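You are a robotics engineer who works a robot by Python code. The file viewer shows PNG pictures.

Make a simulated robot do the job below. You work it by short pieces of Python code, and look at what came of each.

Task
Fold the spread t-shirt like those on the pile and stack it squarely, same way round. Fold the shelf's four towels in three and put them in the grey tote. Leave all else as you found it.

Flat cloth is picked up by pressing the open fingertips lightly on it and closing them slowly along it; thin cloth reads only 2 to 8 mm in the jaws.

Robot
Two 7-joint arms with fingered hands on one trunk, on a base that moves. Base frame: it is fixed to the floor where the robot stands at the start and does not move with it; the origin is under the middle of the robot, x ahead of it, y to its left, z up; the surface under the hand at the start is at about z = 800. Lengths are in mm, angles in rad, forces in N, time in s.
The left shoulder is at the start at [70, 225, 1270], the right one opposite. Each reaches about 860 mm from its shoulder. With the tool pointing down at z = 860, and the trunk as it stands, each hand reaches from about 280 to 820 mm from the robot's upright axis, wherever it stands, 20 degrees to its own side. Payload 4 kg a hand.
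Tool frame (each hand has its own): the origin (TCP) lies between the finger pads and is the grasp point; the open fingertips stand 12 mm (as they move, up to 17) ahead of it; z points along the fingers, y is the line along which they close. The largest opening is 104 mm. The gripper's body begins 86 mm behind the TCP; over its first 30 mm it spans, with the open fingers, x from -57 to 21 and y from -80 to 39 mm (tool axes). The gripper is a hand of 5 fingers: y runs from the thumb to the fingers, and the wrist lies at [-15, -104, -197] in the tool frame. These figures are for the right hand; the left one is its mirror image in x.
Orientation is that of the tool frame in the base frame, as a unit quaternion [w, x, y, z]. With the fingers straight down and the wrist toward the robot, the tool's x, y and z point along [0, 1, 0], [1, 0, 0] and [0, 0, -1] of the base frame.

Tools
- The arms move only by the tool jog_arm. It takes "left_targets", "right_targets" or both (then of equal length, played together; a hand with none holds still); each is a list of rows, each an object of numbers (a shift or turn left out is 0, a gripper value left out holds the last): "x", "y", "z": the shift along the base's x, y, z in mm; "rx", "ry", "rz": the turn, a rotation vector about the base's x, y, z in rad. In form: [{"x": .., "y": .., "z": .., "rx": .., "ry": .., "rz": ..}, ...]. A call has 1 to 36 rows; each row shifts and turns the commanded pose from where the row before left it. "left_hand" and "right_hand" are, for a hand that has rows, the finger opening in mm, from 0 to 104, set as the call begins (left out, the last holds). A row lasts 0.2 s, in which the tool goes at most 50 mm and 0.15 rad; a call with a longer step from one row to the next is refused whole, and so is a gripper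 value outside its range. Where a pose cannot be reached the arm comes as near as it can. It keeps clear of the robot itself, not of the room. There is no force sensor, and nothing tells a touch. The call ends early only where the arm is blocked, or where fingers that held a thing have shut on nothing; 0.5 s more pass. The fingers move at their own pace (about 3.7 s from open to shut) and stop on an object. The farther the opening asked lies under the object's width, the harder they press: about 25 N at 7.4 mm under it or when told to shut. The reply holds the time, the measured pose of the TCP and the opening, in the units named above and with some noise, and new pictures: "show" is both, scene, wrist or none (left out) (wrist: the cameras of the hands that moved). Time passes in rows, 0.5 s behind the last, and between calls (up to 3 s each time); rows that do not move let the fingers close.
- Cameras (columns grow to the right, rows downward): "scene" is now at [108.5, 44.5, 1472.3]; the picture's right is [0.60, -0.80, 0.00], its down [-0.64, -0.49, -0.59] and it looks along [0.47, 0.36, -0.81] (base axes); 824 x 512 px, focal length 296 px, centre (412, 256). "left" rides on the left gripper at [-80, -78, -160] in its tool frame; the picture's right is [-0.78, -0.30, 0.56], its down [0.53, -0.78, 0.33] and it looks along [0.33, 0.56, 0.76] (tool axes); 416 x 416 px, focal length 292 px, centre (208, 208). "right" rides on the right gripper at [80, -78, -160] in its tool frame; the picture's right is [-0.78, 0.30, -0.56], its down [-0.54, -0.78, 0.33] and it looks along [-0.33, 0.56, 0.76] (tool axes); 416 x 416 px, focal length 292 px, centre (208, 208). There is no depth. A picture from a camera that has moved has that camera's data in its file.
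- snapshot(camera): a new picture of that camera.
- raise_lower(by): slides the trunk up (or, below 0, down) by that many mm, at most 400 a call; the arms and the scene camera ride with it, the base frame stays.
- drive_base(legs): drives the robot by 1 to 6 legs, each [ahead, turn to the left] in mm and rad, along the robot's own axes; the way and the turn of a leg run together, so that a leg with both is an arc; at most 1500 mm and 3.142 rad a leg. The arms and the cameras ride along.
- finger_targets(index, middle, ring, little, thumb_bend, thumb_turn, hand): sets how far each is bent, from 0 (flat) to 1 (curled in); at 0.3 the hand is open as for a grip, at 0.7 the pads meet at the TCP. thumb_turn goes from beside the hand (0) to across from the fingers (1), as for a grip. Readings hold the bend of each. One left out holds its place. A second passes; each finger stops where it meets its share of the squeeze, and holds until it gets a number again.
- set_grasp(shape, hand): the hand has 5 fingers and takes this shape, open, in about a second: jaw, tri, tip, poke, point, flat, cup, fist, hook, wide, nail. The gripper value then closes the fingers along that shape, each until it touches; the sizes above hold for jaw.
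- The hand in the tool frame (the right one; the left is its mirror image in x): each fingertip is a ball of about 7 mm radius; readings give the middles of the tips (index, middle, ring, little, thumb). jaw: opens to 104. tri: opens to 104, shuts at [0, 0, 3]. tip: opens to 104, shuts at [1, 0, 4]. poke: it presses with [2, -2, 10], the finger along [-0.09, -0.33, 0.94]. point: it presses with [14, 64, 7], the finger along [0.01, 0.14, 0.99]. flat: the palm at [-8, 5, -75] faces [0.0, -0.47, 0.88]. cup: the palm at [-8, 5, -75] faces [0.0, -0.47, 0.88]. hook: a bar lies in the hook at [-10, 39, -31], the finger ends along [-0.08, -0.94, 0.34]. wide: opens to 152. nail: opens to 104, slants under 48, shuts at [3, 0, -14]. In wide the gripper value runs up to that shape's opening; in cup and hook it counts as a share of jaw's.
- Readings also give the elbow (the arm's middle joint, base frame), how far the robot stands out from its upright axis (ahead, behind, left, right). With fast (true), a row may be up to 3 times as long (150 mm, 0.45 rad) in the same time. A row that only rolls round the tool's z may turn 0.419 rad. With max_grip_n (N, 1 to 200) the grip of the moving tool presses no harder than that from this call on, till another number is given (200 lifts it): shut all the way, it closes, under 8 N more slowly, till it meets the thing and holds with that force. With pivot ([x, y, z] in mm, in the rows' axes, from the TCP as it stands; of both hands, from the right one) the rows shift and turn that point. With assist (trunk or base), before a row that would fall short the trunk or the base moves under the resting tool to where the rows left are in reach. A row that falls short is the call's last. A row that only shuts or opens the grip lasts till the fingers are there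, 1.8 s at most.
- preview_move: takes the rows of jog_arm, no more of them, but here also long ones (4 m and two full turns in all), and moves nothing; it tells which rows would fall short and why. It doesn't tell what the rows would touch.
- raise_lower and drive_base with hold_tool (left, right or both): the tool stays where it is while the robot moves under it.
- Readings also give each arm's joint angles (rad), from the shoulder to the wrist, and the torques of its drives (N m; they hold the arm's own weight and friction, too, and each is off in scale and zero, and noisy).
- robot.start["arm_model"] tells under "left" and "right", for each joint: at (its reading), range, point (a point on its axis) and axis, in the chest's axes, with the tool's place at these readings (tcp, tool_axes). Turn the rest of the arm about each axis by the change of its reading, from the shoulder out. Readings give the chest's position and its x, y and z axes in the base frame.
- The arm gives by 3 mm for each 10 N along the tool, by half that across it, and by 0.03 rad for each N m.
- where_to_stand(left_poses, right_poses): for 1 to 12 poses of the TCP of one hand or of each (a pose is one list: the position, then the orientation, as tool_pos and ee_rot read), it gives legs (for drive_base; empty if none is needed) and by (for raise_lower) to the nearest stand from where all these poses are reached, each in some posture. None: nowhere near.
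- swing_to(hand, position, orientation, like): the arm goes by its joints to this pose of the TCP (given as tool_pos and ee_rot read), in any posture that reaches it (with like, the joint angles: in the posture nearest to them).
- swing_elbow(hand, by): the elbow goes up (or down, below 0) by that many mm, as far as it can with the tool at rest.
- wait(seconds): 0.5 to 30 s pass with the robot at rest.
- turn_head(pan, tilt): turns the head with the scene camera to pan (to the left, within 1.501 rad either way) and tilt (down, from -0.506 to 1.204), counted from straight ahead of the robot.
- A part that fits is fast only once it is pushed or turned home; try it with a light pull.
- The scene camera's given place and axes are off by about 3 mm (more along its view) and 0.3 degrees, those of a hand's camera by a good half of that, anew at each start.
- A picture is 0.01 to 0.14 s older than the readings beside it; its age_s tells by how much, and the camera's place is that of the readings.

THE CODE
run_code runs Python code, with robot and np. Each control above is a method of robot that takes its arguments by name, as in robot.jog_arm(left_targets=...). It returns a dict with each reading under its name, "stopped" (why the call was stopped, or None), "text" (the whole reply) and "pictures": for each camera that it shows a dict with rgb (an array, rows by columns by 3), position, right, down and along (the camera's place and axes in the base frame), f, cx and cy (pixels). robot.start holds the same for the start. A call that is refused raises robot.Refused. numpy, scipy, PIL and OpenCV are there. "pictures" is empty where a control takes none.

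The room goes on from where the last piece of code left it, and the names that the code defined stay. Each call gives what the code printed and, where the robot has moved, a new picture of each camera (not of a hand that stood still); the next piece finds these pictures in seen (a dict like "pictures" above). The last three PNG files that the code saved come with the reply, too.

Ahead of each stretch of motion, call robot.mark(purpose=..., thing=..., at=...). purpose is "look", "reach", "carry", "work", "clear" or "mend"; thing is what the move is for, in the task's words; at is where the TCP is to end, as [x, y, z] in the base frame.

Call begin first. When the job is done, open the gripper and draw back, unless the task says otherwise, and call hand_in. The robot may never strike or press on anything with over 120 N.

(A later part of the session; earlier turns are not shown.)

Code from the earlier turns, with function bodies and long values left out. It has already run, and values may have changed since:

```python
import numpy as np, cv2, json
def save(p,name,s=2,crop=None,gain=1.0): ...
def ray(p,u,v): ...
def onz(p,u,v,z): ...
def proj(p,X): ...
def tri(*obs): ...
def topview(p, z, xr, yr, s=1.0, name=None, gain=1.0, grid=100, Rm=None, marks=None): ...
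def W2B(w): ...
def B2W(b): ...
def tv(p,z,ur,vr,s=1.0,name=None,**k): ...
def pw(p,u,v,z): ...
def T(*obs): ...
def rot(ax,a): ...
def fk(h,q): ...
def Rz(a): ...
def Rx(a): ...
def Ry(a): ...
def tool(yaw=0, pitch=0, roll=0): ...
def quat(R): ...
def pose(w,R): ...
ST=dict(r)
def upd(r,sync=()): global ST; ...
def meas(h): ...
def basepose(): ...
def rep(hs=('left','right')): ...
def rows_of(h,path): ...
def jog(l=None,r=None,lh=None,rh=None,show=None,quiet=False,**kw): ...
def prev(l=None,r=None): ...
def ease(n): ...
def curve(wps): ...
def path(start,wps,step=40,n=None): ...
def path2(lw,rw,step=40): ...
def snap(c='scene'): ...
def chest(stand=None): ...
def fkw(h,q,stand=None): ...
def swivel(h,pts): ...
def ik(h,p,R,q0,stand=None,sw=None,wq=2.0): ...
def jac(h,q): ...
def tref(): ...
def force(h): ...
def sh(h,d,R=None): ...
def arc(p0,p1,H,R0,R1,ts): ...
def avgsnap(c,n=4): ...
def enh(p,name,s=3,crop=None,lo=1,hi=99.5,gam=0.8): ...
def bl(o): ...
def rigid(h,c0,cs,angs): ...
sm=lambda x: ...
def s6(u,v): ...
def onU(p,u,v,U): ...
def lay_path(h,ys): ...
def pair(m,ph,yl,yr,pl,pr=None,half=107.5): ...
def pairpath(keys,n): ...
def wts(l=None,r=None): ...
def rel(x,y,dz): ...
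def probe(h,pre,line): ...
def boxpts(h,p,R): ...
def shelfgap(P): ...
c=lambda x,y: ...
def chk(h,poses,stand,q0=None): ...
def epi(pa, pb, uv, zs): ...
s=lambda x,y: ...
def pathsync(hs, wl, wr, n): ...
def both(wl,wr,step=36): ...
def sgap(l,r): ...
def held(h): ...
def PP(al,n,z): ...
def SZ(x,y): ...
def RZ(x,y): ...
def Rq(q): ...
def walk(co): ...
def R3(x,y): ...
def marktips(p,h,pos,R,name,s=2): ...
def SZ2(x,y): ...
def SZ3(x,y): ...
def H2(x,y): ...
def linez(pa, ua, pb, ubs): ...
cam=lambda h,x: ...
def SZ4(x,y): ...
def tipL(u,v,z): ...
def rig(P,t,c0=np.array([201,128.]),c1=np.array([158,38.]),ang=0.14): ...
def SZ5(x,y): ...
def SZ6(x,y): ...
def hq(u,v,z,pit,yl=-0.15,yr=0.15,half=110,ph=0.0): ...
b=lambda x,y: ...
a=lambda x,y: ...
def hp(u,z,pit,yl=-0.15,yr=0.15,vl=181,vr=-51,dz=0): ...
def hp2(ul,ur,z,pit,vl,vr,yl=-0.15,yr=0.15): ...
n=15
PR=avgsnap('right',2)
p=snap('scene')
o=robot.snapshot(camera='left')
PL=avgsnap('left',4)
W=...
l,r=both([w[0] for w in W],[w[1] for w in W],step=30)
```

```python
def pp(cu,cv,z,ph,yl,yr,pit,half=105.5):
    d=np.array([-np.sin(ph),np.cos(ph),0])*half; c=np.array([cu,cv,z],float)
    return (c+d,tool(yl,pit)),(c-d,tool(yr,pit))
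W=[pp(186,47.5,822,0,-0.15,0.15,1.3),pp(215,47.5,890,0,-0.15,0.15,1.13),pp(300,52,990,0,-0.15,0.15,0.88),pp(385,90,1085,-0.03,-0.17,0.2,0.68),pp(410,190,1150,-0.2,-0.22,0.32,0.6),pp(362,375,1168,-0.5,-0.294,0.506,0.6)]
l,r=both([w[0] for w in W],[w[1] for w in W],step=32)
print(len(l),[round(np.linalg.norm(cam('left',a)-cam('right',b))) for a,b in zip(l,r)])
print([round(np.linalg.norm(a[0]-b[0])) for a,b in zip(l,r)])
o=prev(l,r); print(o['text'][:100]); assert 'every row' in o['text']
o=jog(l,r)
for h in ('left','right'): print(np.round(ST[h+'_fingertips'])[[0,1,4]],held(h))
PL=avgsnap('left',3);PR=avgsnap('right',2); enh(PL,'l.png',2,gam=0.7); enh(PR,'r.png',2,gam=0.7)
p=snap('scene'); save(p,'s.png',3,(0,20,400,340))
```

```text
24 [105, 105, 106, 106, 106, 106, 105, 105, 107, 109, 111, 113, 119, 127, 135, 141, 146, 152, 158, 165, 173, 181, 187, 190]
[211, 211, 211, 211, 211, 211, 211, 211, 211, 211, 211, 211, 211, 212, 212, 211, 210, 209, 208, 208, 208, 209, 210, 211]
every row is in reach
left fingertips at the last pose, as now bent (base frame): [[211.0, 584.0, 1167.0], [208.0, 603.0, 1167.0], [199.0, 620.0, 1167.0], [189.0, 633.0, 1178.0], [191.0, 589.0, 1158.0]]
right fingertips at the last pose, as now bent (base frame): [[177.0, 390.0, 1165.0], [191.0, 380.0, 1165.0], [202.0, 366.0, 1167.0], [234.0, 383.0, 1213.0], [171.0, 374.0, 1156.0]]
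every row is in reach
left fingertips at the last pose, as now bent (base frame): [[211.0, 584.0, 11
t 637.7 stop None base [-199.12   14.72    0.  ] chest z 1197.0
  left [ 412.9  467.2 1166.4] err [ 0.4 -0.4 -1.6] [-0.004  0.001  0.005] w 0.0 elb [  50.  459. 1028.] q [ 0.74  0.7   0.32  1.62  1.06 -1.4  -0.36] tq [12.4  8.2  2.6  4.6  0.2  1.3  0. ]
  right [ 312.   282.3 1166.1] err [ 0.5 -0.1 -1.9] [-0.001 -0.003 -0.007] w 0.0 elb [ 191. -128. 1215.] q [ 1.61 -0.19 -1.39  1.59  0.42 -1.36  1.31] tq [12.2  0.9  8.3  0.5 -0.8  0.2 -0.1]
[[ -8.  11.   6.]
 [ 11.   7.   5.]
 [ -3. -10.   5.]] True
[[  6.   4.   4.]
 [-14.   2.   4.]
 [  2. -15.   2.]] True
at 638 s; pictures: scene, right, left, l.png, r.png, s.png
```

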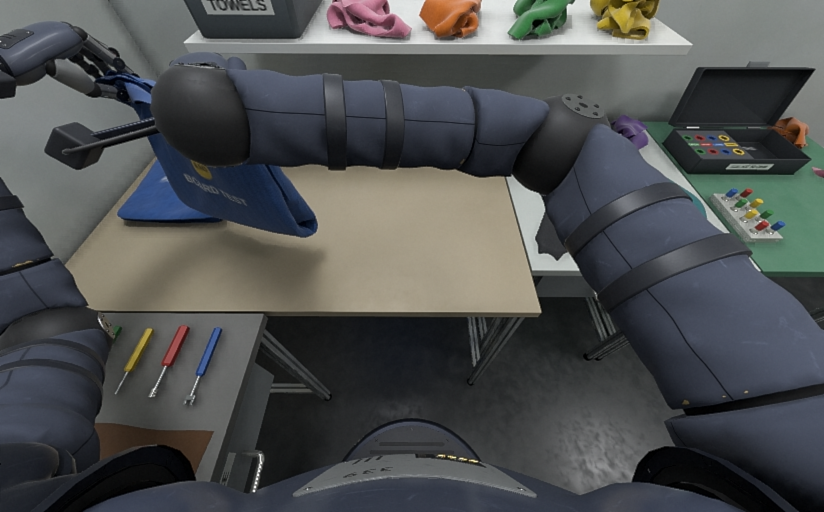

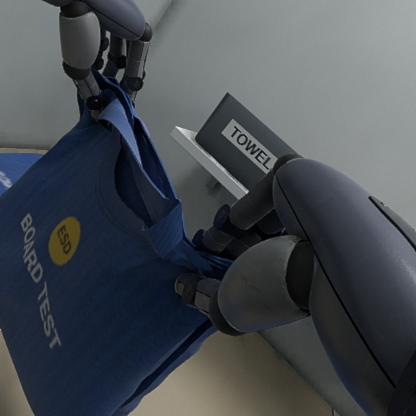

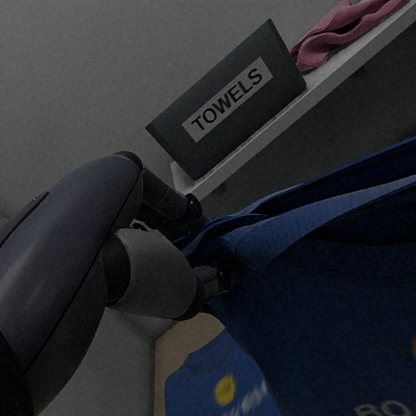

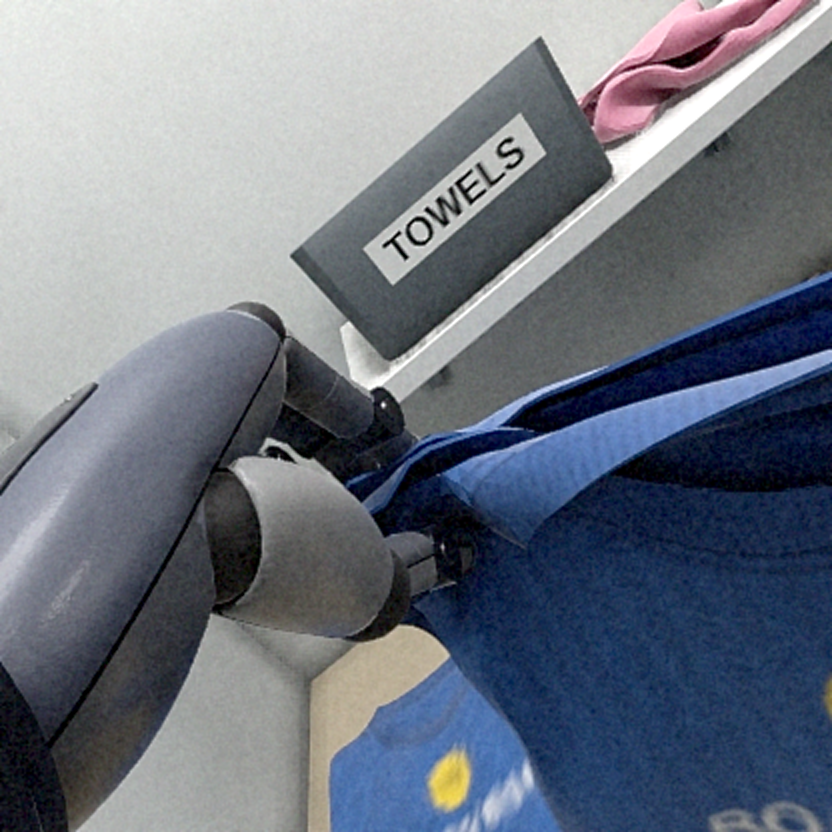

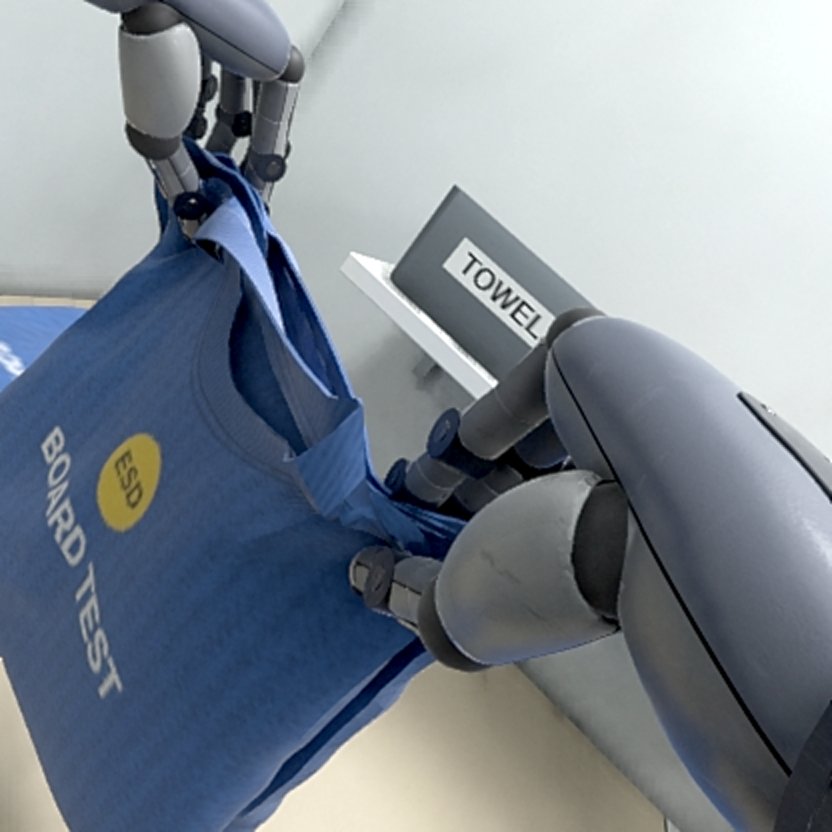

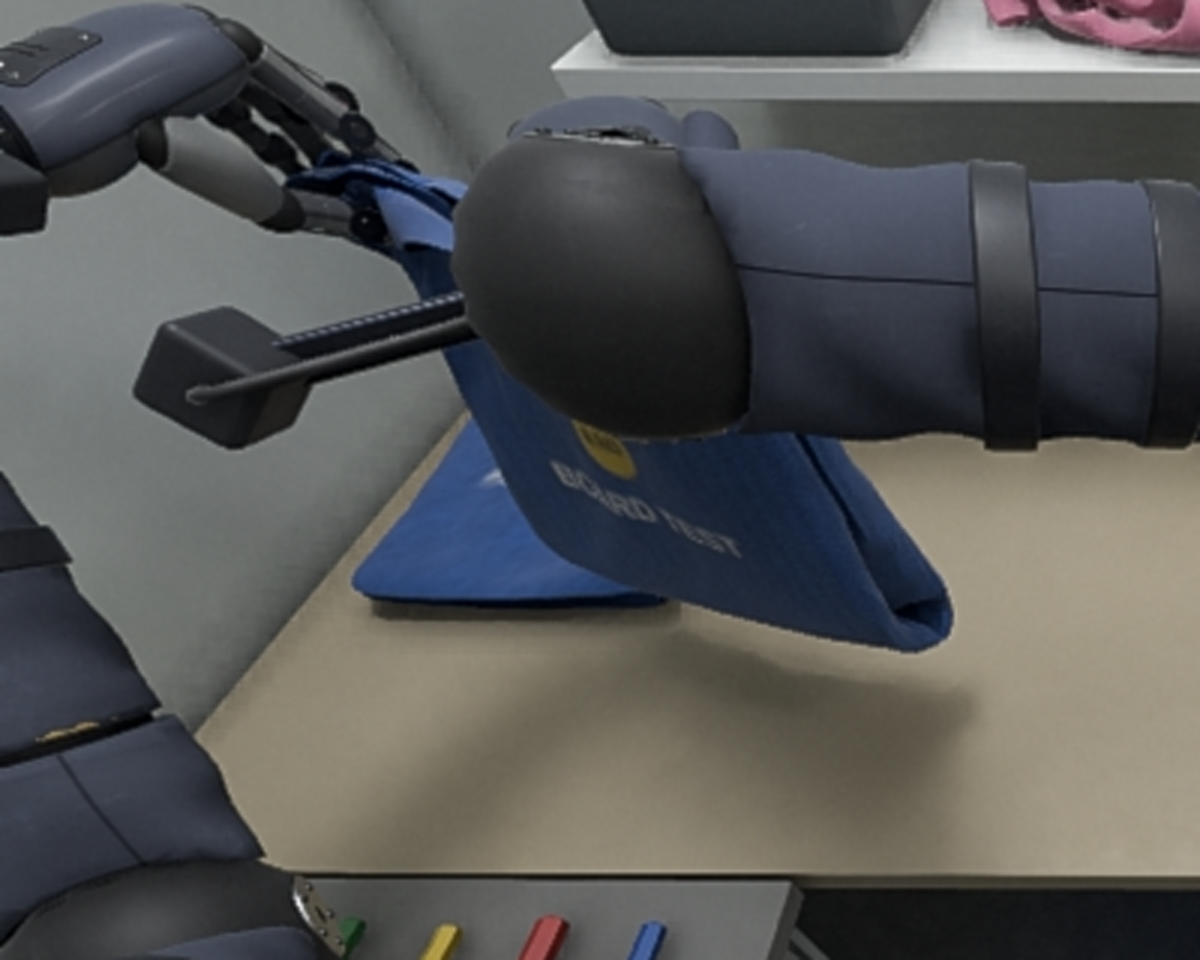

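```python
o=robot.drive_base(legs=[[60,0],[233.3,0.47]]); upd(o,('left','right')); rep()
o=robot.turn_head(pan=0.35,tilt=0.85); upd(o)
print(held('left'),held('right'))
```

```text
t 641.1 stop None base [92.14 72.61  0.48] chest z 1197.0
  left [ 428.1  752.6 1166.5] err [0. 0. 0.] [0. 0. 0.] w 0.0 elb [ 109.  581. 1029.] q [ 0.74  0.71  0.31  1.61  1.07 -1.4  -0.37] tq [12.5  9.   2.7  4.5  0.2  1.3  0. ]
  right [ 422.7  541.6 1167. ] err [0. 0. 0.] [0. 0. 0.] w 0.0 elb [ 504.  122. 1215.] q [ 1.61 -0.18 -1.38  1.59  0.43 -1.36  1.3 ] tq [11.7 -0.   8.4  0.4 -0.9  0.3 -0. ]
True True
at 643 s; pictures: scene, right, left
```

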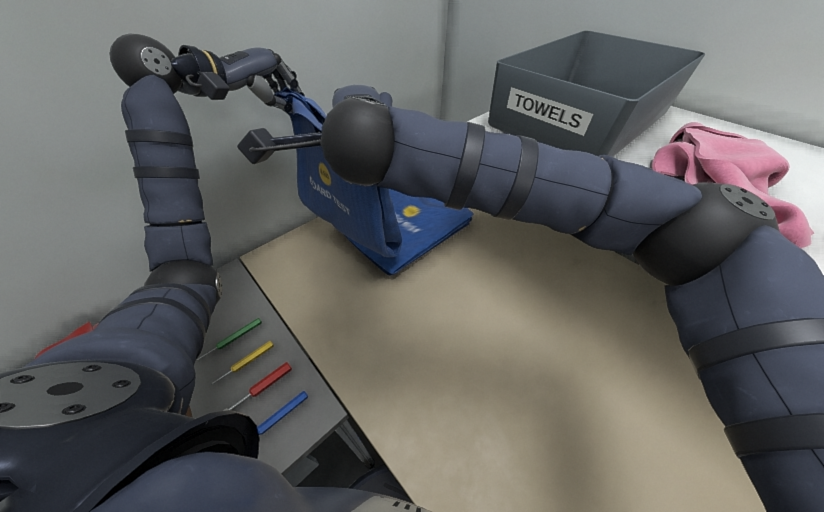

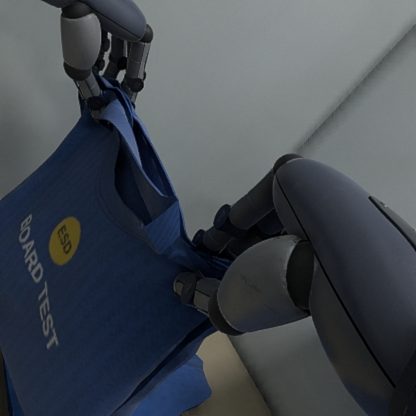

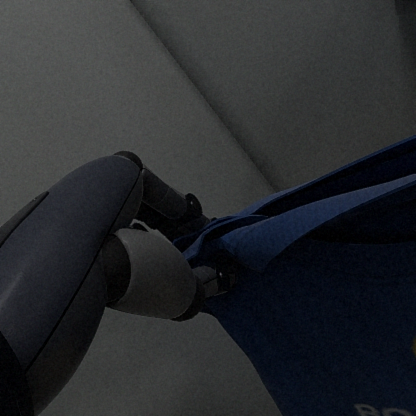

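```python
SA=avgsnap('scene',3)
o=robot.raise_lower(by=-118,hold_tool='both'); upd(o,('left','right')); rep()
SB=avgsnap('scene',3)
save(SA,'a.png',5,(280,130,490,300)); save(SB,'b.png',5,(270,80,480,250))
```

```text
t 645.1 stop None base [92.14 72.61  0.48] chest z 1081.6
  left [ 428.2  753.  1167. ] err [0. 0. 0.] [0. 0. 0.] w 0.0 elb [ 139.  611. 1001.] q [ 1.14  0.77  0.13  1.46  1.05 -1.54 -0.28] tq [12.9  5.4  2.1  3.7  0.1  1.4 -0. ]
  right [ 423.   541.8 1167.3] err [0. 0. 0.] [0. 0. 0.] w 0.0 elb [ 486.  126. 1162.] q [ 1.8  -0.23 -1.19  1.44  0.62 -1.39  1.13] tq [11.   2.5  7.3  0.  -0.9  0.5 -0.1]
at 646 s; pictures: scene, a.png, b.png
```

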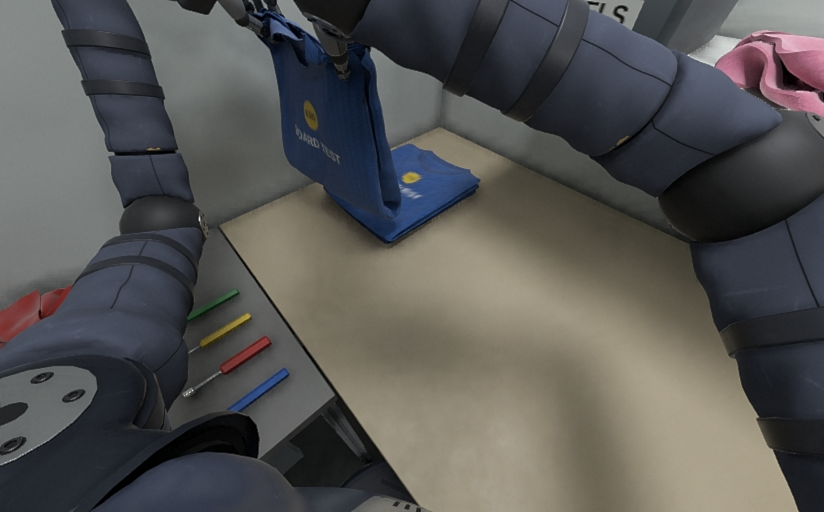

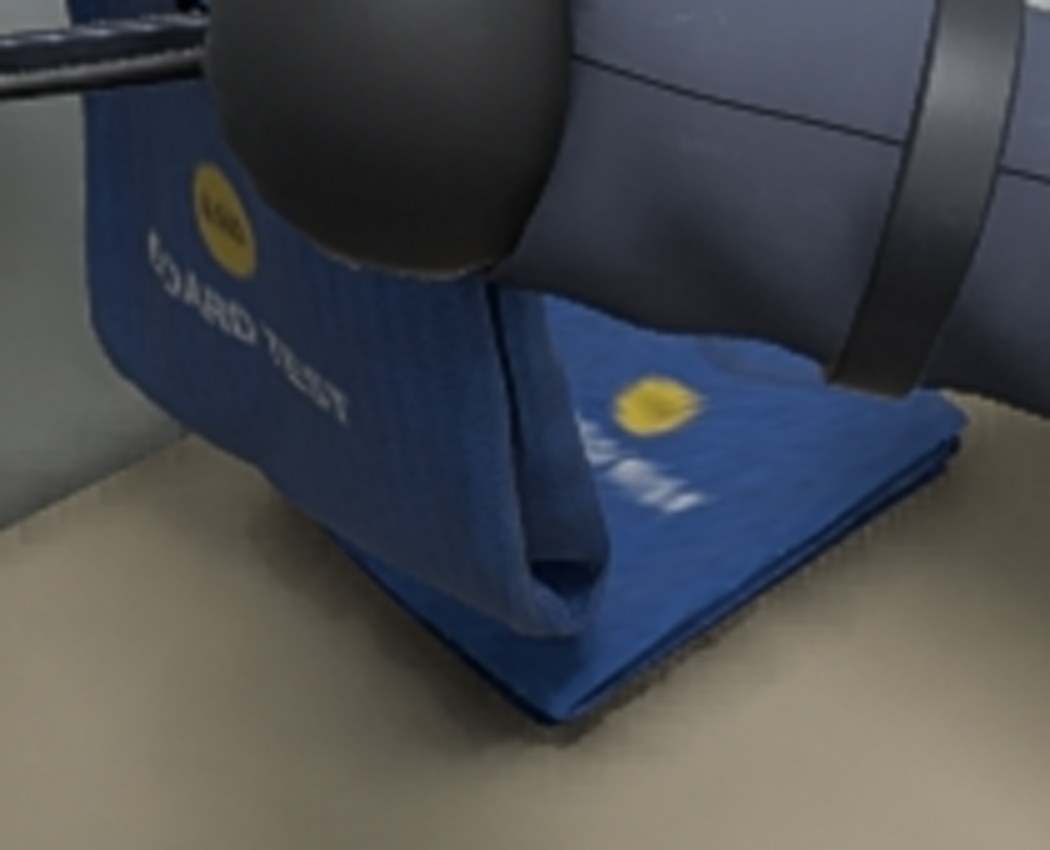

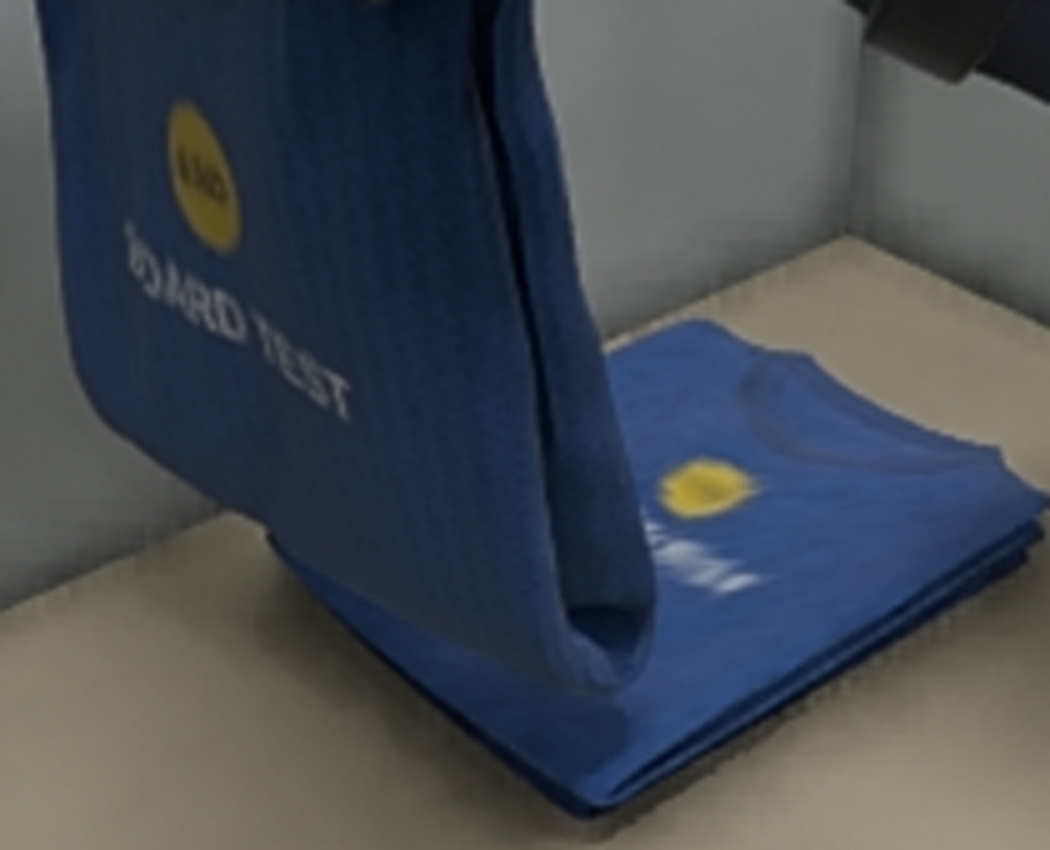

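```python
A=lambda x,y:(SA,280+x/5,130+y/5); B=lambda x,y:(SB,270+x/5,80+y/5)
print('logo',T(A(225,220),B(203,175)))
print('tail R inner',T(A(575,597),B(612,655)))
print('tail R bottom',T(A(560,636),B(597,694)))
print('tail R front',T(A(528,560),B(563,605)),'back',T(A(607,550),B(655,600)))
print('tail L',T(A(108,358),B(95,408)))
print('pile logo',T(A(657,405),B(708,488)))
print('pile near R',T(A(552,708),B(590,795)))
print('pile far R',T(A(968,415),B(1052,497)))
for z in (825,830): print(z,[np.round(pw(*B(*q),z)) for q in [(590,795),(1052,497),(700,320),(708,488),(268,535),(1000,448),(805,355)]])
PR=avgsnap('right',3); enh(PR,'r.png',2.5)
```

```text
logo (array([ 406.9,  645.1, 1070. ]), [0.5, 0.5])
tail R inner (array([473.1, 520.3, 898.8]), [0.2, 0.2])
tail R bottom (array([452.3, 505.6, 899.8]), [0.4, 0.4])
tail R front (array([457.9, 531.7, 925.6]), [0.9, 0.9]) back (array([494.6, 519.6, 915.6]), [1.1, 1.1])
tail L (array([393.9, 798.9, 918.7]), [1.6, 1.6])
pile logo (array([646. , 651.7, 833.9]), [0.3, 0.3])
pile near R (array([457.2, 523.1, 826.6]), [0.5, 0.5])
pile far R (array([772. , 519.7, 836.3]), [0.1, 0.1])
825 [array([459., 524., 825.]), array([787., 529., 825.]), array([775., 799., 825.]), array([655., 661., 825.]), array([456., 786., 825.]), array([802., 579., 825.]), array([793., 724., 825.])]
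830 [array([456., 520., 830.]), array([780., 525., 830.]), array([768., 792., 830.]), array([650., 656., 830.]), array([453., 780., 830.]), array([796., 574., 830.]), array([787., 718., 830.])]
at 646 s; pictures: r.png
```

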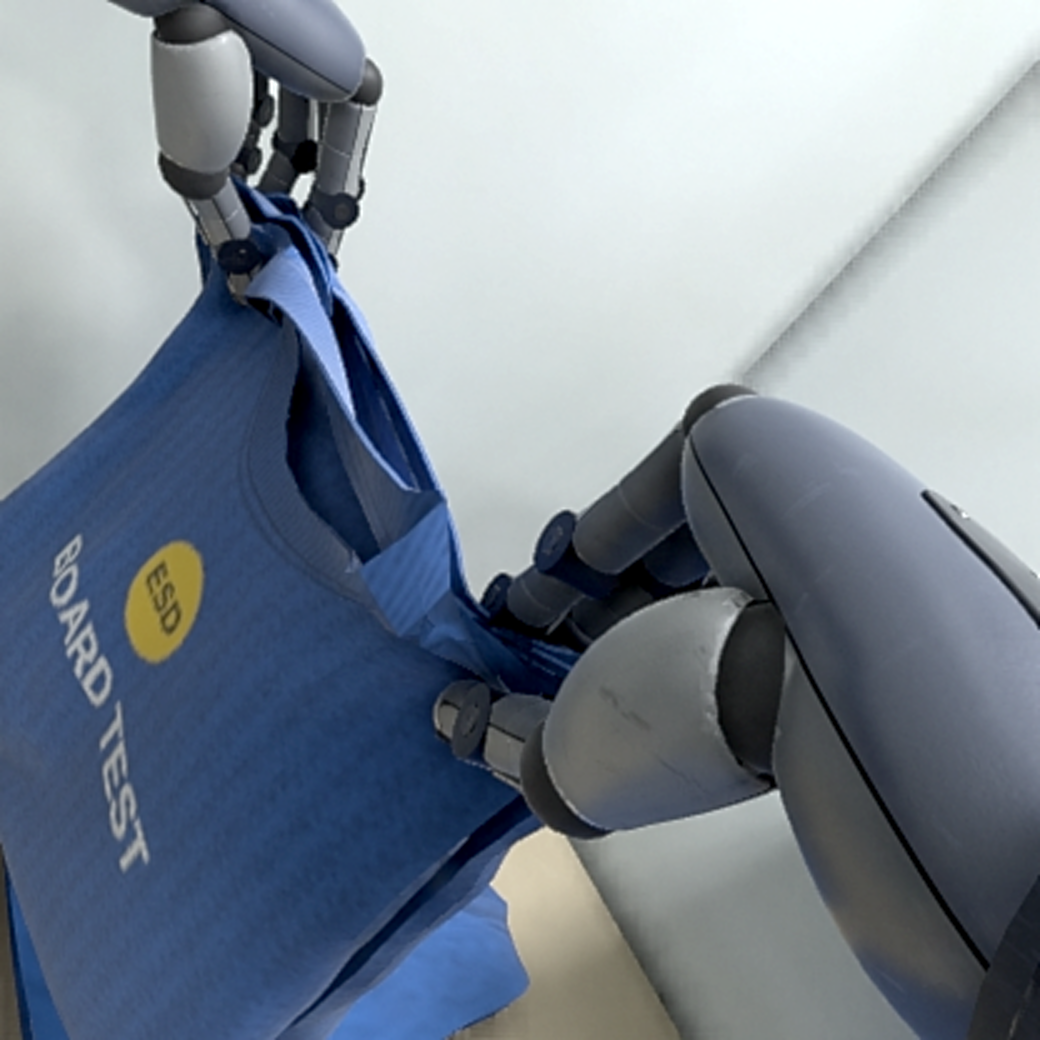

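```python
def wp2(lu,lv,ru,rv,z,yl,yr,pit=0.6,dz=0): return (np.array([lu,lv,z+dz],float),tool(yl,pit)),(np.array([ru,rv,z],float),tool(yr,pit))
for y0,yf in ((0.85,0.42),(0.8,0.5)):
    W=[wp2(463,752,417,546,1109,0.08,y0),wp2(545,750,525,540,1080,0.17,y0-0.08),wp2(618,748,608,537,1028,0.25,y0-0.18),wp2(678,747,672,536,960,0.3,yf+0.1),wp2(708,746,704,535,900,0.33,yf+0.03),wp2(719,746,717,535,876,0.34,yf)]
    l,r=both([w[0] for w in W],[w[1] for w in W],step=26)
    print(len(l),sgap(l,r)); print([round(np.linalg.norm(cam('left',a)-cam('right',b))) for a,b in zip(l,r)])
    o=prev(l,r)
```

```text
23 [164, 167, 169, 171, 164, 146, 119, 92, 68, 49, 31, 21, 17, 14, 29, 29, 42, 59, 78, 98, 114, 125, 130]
[189, 187, 186, 187, 186, 181, 175, 168, 163, 157, 152, 146, 141, 135, 129, 122, 116, 110, 106, 102, 98, 95, 93]
every row is in reach
left fingertips at the last pose, as now bent (base frame): [[387.0, 969.0, 876.0], [372.0, 981.0, 875.0], [354.0, 986.0, 875.0], [340.0, 995.0, 887.0], [369.0, 961.0, 866.0]]
right fingertips at the last pose, as now bent (base frame): [[453.0, 781.0, 873.0], [464.0, 765.0, 872.0], [470.0, 751.0, 875.0], [501.0, 763.0, 908.0], [443.0, 766.0, 864.0]]
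23 [164, 167, 170, 172, 165, 147, 121, 93, 69, 50, 32, 22, 20, 14, 29, 28, 42, 59, 78, 96, 110, 121, 127]
[188, 185, 182, 181, 179, 175, 168, 161, 156, 150, 144, 139, 134, 130, 128, 126, 124, 122, 118, 114, 110, 106, 105]
every row is in reach
left fingertips at the last pose, as now bent (base frame): [[387.0, 969.0, 876.0], [372.0, 981.0, 875.0], [354.0, 986.0, 875.0], [340.0, 995.0, 887.0], [369.0, 961.0, 866.0]]
right fingertips at the last pose, as now bent (base frame): [[452.0, 781.0, 873.0], [465.0, 766.0, 872.0], [472.0, 752.0, 875.0], [502.0, 766.0, 908.0], [444.0, 766.0, 864.0]]
at 646 s; pictures: scene
```

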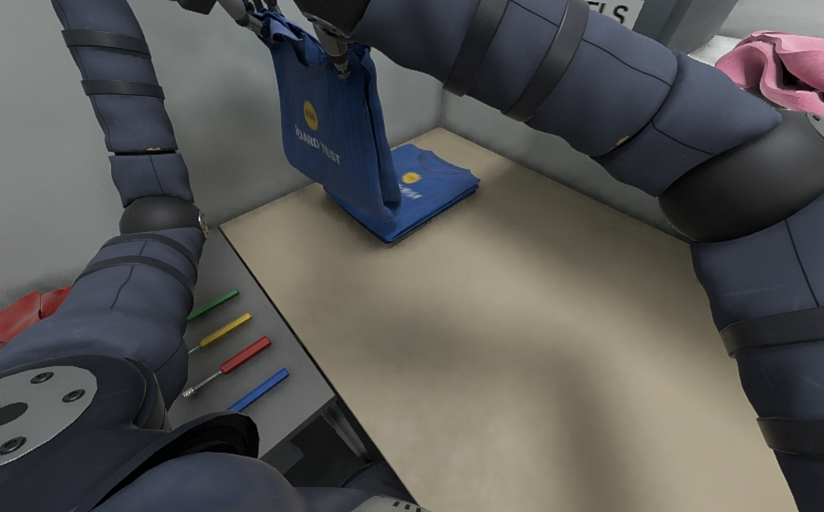

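```python
W=[wp2(455,752,418,545,1135,0.1,0.88),wp2(464,752,417,546,1114,0.08,0.85)]
l,r=both([w[0] for w in W],[w[1] for w in W],step=12)
o=jog(l,r)
SC=avgsnap('scene',4); save(SC,'b.png',5,(280,110,490,280))
PL=avgsnap('left',3); enh(PL,'l.png',2,gam=0.7)
C=lambda x,y:(SC,280+x/5,110+y/5)
```

```text
t 647.4 stop None base [92.14 72.61  0.48] chest z 1079.6
  left [ 463.9  751.8 1113.1] err [-0.1 -0.2 -0.9] [ 0.001 -0.005  0.004] w 0.0 elb [149. 598. 971.] q [ 1.04  0.71  0.15  1.4   1.1  -1.46 -0.42] tq [13.6  5.5  2.5  4.2  0.2  1.4  0. ]
  right [ 416.8  546.7 1113.1] err [-0.2  0.7 -0.9] [ 0.    -0.005  0.001] w 0.0 elb [ 469.  129. 1194.] q [ 1.94 -0.26 -1.46  1.46  0.68 -1.39  1.45] tq [10.7  3.7  7.2 -1.1 -1.   0.2 -0. ]
at 649 s; pictures: scene, right, left, b.png, l.png
```

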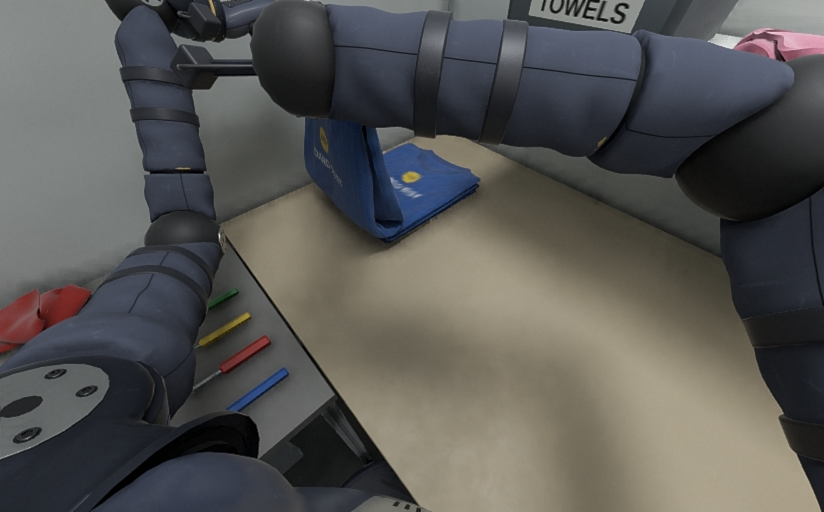

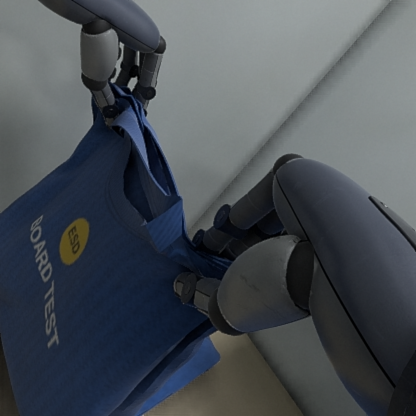

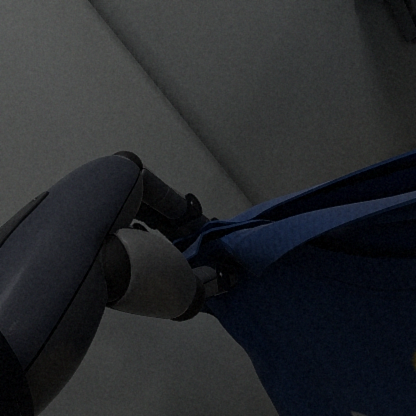

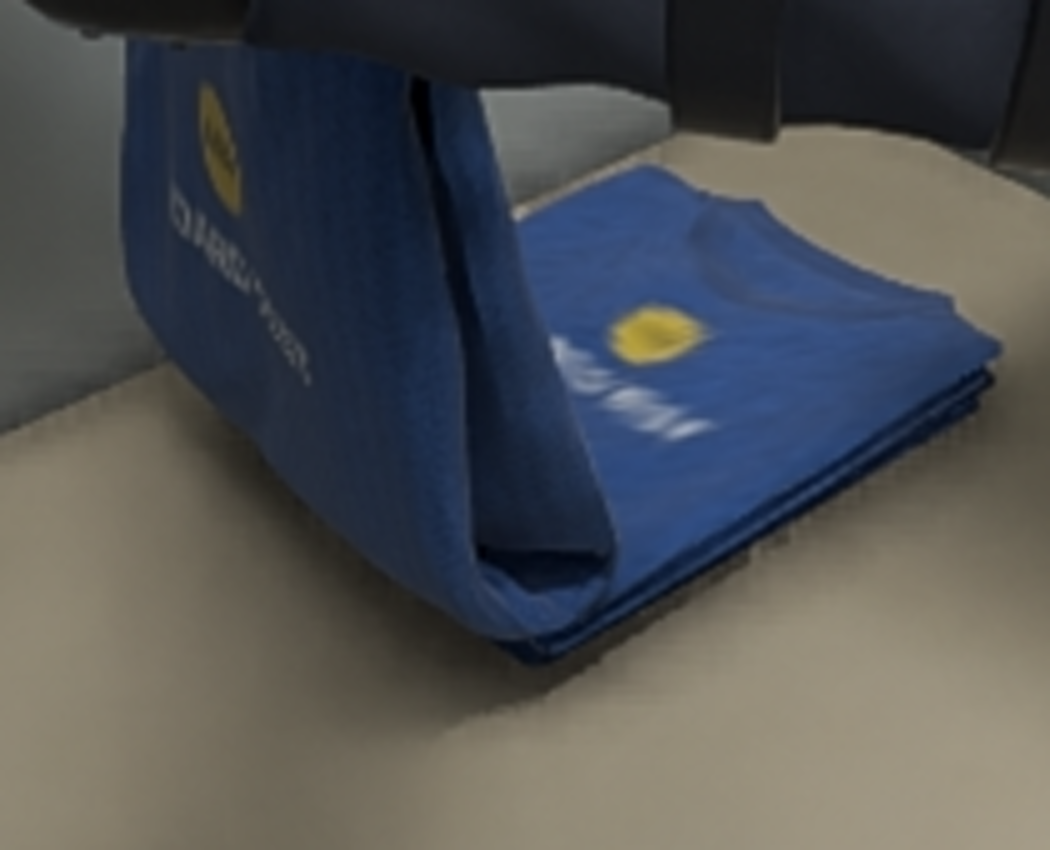

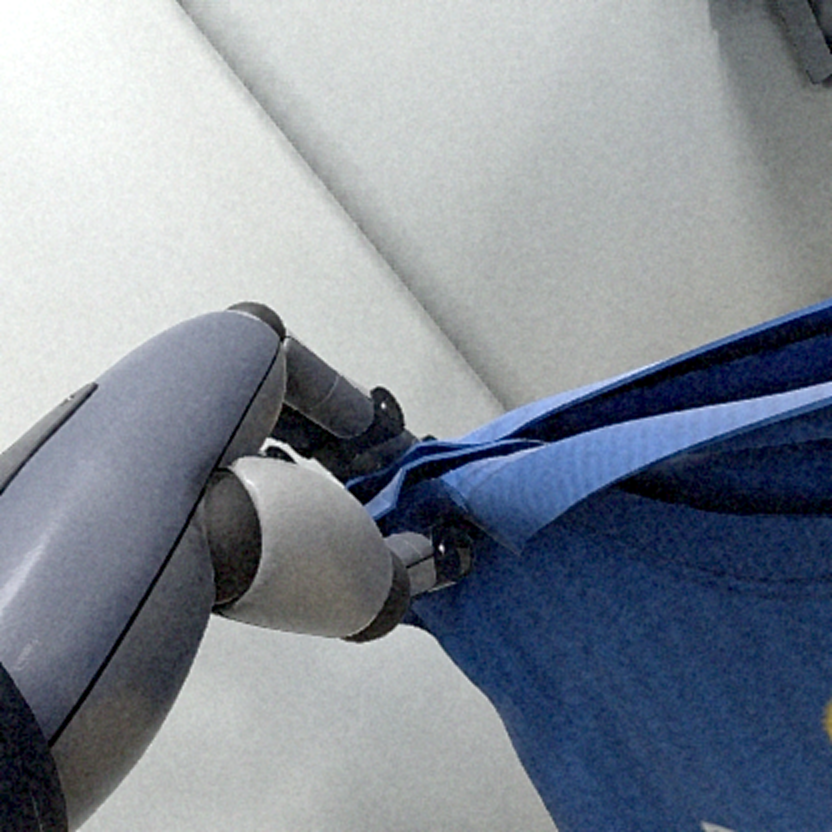

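```python
print('logo',np.round(pw(*C(222,150),1016)))
print('R inner',np.round(pw(*C(545,595),845)),'R bottom',np.round(pw(*C(515,638),843)),'front',np.round(pw(*C(472,520),871)),'back',np.round(pw(*C(617,545),861)))
print('L',np.round(pw(*C(137,310),865)),np.round(pw(*C(137,310),855)))
print('pile',np.round(pw(*C(540,650),826)),np.round(pw(*C(655,335),834)))
```

```text
logo [ 424.  649. 1016.]
R inner [467. 528. 845.] R bottom [442. 518. 843.] front [457. 563. 871.] back [499. 518. 861.]
L [435. 812. 865.] [441. 827. 855.]
pile [455. 519. 826.] [645. 652. 834.]
at 649 s; pictures: none, as the robot has not moved
```

```python
W=[wp2(463,748,406,544,1108,0.08,0.85),wp2(468,748,412,544,1100,0.08,0.85),wp2(540,748,515,541,1072,0.17,0.77),wp2(608,748,596,540,1018,0.25,0.67),wp2(655,747,648,538,965,0.29,0.56)]
l,r=both([w[0] for w in W],[w[1] for w in W],step=22)
print(len(l),sgap(l,r))
o=prev(l,r); assert 'every row' in o['text'] and min(sgap(l,r))>18
o=jog(l,r)
SC=avgsnap('scene',4); save(SC,'b.png',5,(280,110,490,280))
PL=avgsnap('left',3); enh(PL,'l.png',2,gam=0.7)
PR=avgsnap('right',3); enh(PR,'r.png',2,gam=0.7)
```

```text
16 [179, 177, 160, 140, 118, 97, 77, 59, 43, 36, 31, 27, 37, 43, 49, 53]
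every row is in reach
left fingertips at the last pose, as now bent (base frame): [[327.0, 944.0, 965.0], [313.0, 956.0, 964.0], [295.0, 963.0, 964.0], [282.0, 972.0, 975.0], [309.0, 937.0, 955.0]]
right fingertips at the last pose, as now bent (base frame): [[387.0, 757.0, 962.0], [400.0, 743.0, 961.0], [408.0, 730.0, 964.0], [437.0, 745.0, 997.0], [379.0, 741.0, 953.0]]
t 654.3 stop None base [92.14 72.61  0.48] chest z 1079.8
  left [655.1 746.2 963.9] err [ 0.1 -0.8 -1.1] [ 0.    -0.005 -0.002] w 0.0 elb [236. 534. 936.] q [ 1.02  0.38 -0.07  1.04  0.71 -0.88 -0.39] tq [17.9  3.5  1.8  7.1  0.3  1.1  0.1]
  right [647.7 538.1 964.2] err [-0.3  0.1 -0.8] [-0.003 -0.004  0.003] w 0.0 elb [ 513.  110. 1084.] q [ 1.59 -0.14 -1.64  1.1   0.38 -1.16  1.48] tq [14.5  0.   6.9  0.1 -0.9 -0.  -0. ]
at 657 s; pictures: scene, right, left, b.png, l.png, r.png
```

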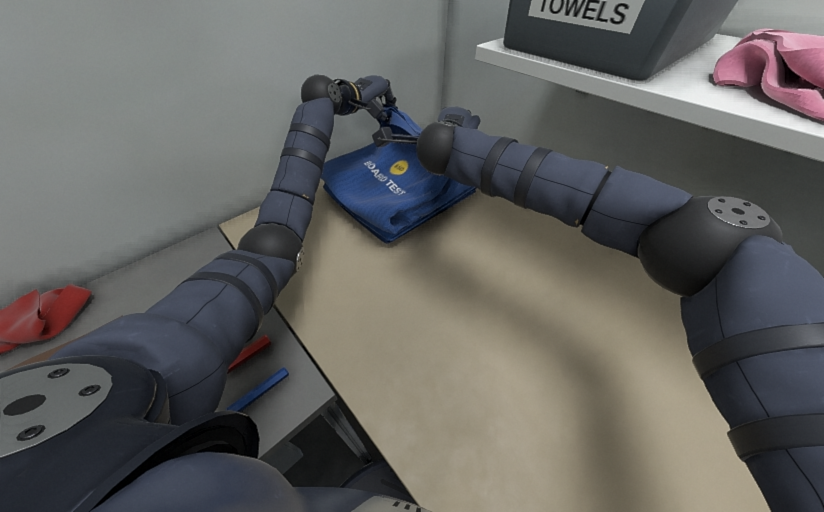

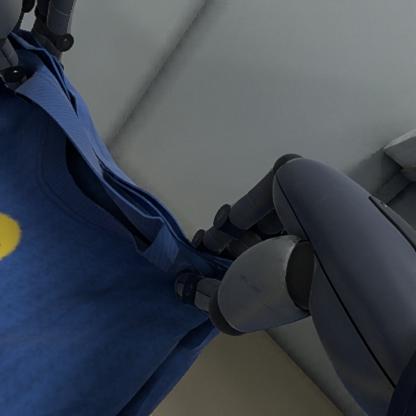

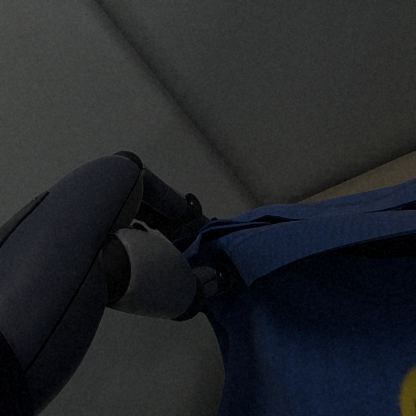

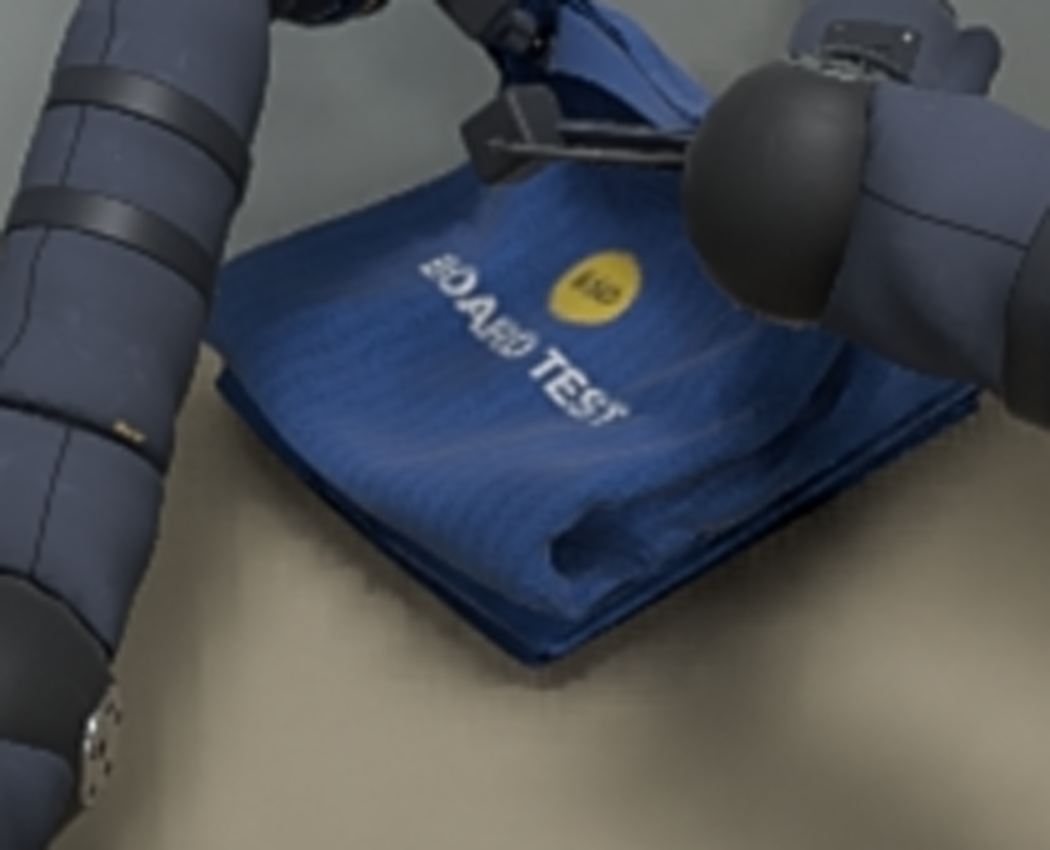

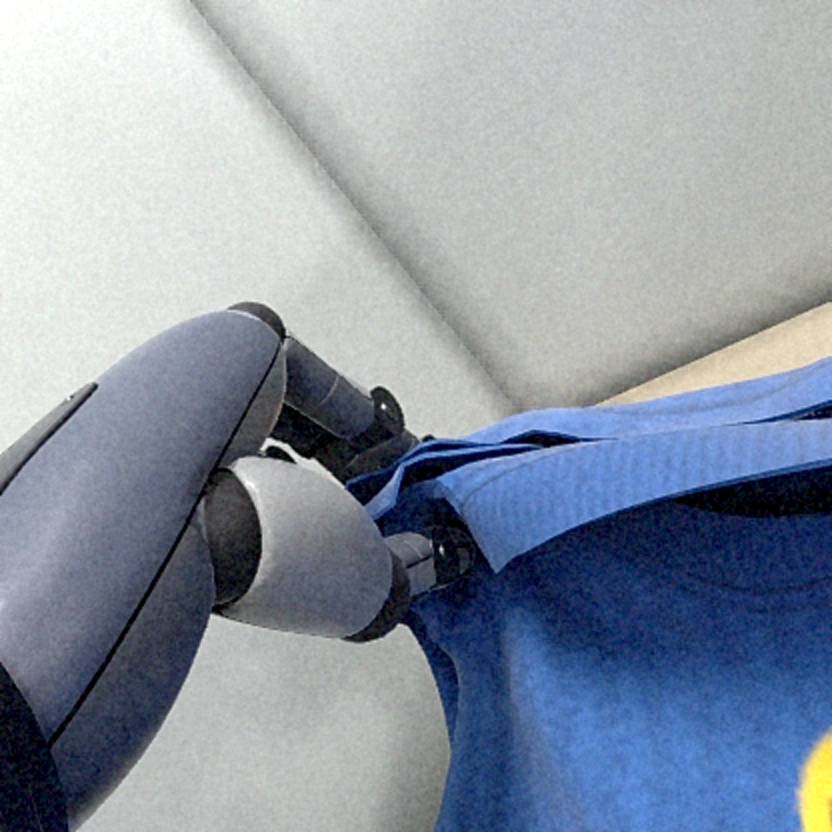

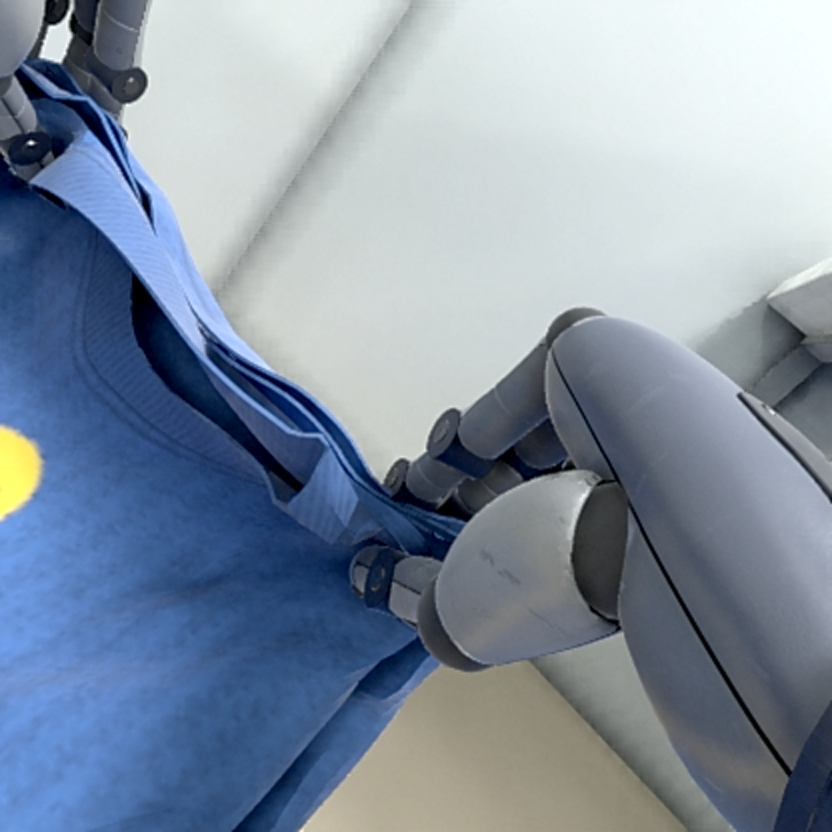

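```python
rep(); print(held('left'),held('right'))
C=lambda x,y:(SC,280+x/5,110+y/5)
print('logo',T(C(595,288),(PR,0,472/2)))
for z in (835,845,855): print(z,[np.round(pw(*C(*q),z)[:2]) for q in [(572,620),(645,575),(550,555),(205,335),(222,268),(400,520),(735,515)]])
tv(SC,845,(380,850),(450,870),2,'t.png',gain=1.5)
```

```text
t 654.3 stop None base [92.14 72.61  0.48] chest z 1079.8
  left [655.1 746.2 963.9] err [ 0.1 -0.8 -1.1] [ 0.    -0.005 -0.002] w 0.0 elb [236. 534. 936.] q [ 1.02  0.38 -0.07  1.04  0.71 -0.88 -0.39] tq [17.9  3.5  1.8  7.1  0.3  1.1  0.1]
  right [647.7 538.1 964.2] err [-0.3  0.1 -0.8] [-0.003 -0.004  0.003] w 0.0 elb [ 513.  110. 1084.] q [ 1.59 -0.14 -1.64  1.1   0.38 -1.16  1.48] tq [14.5  0.   6.9  0.1 -0.9 -0.  -0. ]
True True
logo (array([609.8, 653.8, 878.8]), [3.4, 3.4])
835 [array([472., 517.]), array([514., 516.]), array([492., 556.]), array([468., 814.]), array([509., 864.]), array([456., 622.]), array([573., 518.])]
845 [array([466., 509.]), array([507., 508.]), array([485., 547.]), array([462., 799.]), array([502., 848.]), array([450., 611.]), array([564., 510.])]
855 [array([459., 501.]), array([500., 500.]), array([478., 538.]), array([456., 784.]), array([495., 832.]), array([444., 601.]), array([556., 502.])]
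at 657 s; pictures: t.png
```

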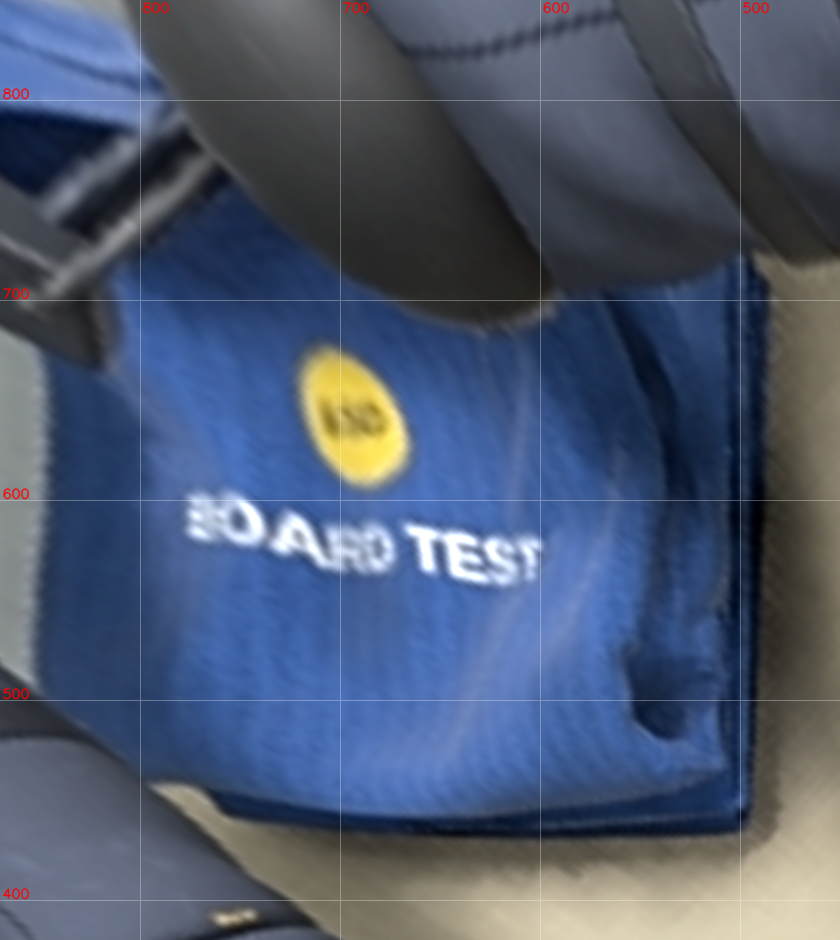

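```python
W=[wp2(688,747,684,537,920,0.33,0.5),wp2(707,747,705,536,890,0.37,0.47),wp2(716,747,715,536,877,0.4,0.46)]
l,r=both([w[0] for w in W],[w[1] for w in W],step=16)
W2=[wp2(730,747,730,536,879,0.45,0.48,0.62),wp2(746,747,748,536,882,0.5,0.5,0.65)]
o=prev(l+[w[0] for w in W2],r+[w[1] for w in W2])
print([round(np.linalg.norm(cam('left',a)-cam('right',b))) for a,b in list(zip(l,r))+W2])
o=prev(l,r); assert 'every row' in o['text']
o=jog(l,r)
SC=avgsnap('scene',4); save(SC,'b.png',5,(300,90,510,260))
PL=avgsnap('left',3); enh(PL,'l.png',2,gam=0.7)
PR=avgsnap('right',3); enh(PR,'r.png',2,gam=0.7)
```

```text
every row is in reach
left fingertips at the last pose, as now bent (base frame): [[411.0, 982.0, 883.0], [394.0, 991.0, 882.0], [376.0, 994.0, 881.0], [360.0, 1000.0, 892.0], [395.0, 972.0, 871.0]]
right fingertips at the last pose, as now bent (base frame): [[480.0, 794.0, 879.0], [493.0, 779.0, 878.0], [500.0, 765.0, 881.0], [529.0, 778.0, 915.0], [473.0, 778.0, 870.0]]
[115, 113, 110, 107, 104, 102, 100, 98, 98, 100, 103]
every row is in reach
left fingertips at the last pose, as now bent (base frame): [[383.0, 969.0, 877.0], [368.0, 980.0, 876.0], [350.0, 984.0, 876.0], [335.0, 992.0, 887.0], [366.0, 960.0, 867.0]]
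right fingertips at the last pose, as now bent (base frame): [[450.0, 781.0, 874.0], [462.0, 766.0, 873.0], [469.0, 752.0, 876.0], [499.0, 765.0, 909.0], [442.0, 765.0, 865.0]]
t 663.8 stop None base [92.14 72.61  0.48] chest z 1079.0
  left [715.5 747.  877. ] err [-0.5  0.   0. ] [ 0.003 -0.004 -0.001] w 0.0 elb [276. 505. 949.] q [ 1.09  0.24 -0.11  0.64  0.6  -0.53 -0.41] tq [19.   2.7  0.8  7.1  0.2  1.1  0. ]
  right [715.4 536.5 876. ] err [ 0.4  0.5 -1. ] [-0.001 -0.001  0.004] w 0.0 elb [ 487.  132. 1023.] q [ 1.4  -0.24 -1.62  0.72  0.2  -0.97  1.51] tq [14.3 -1.2  4.9  0.  -0.8  0.  -0.1]
at 667 s; pictures: scene, right, left, b.png, l.png, r.png
```

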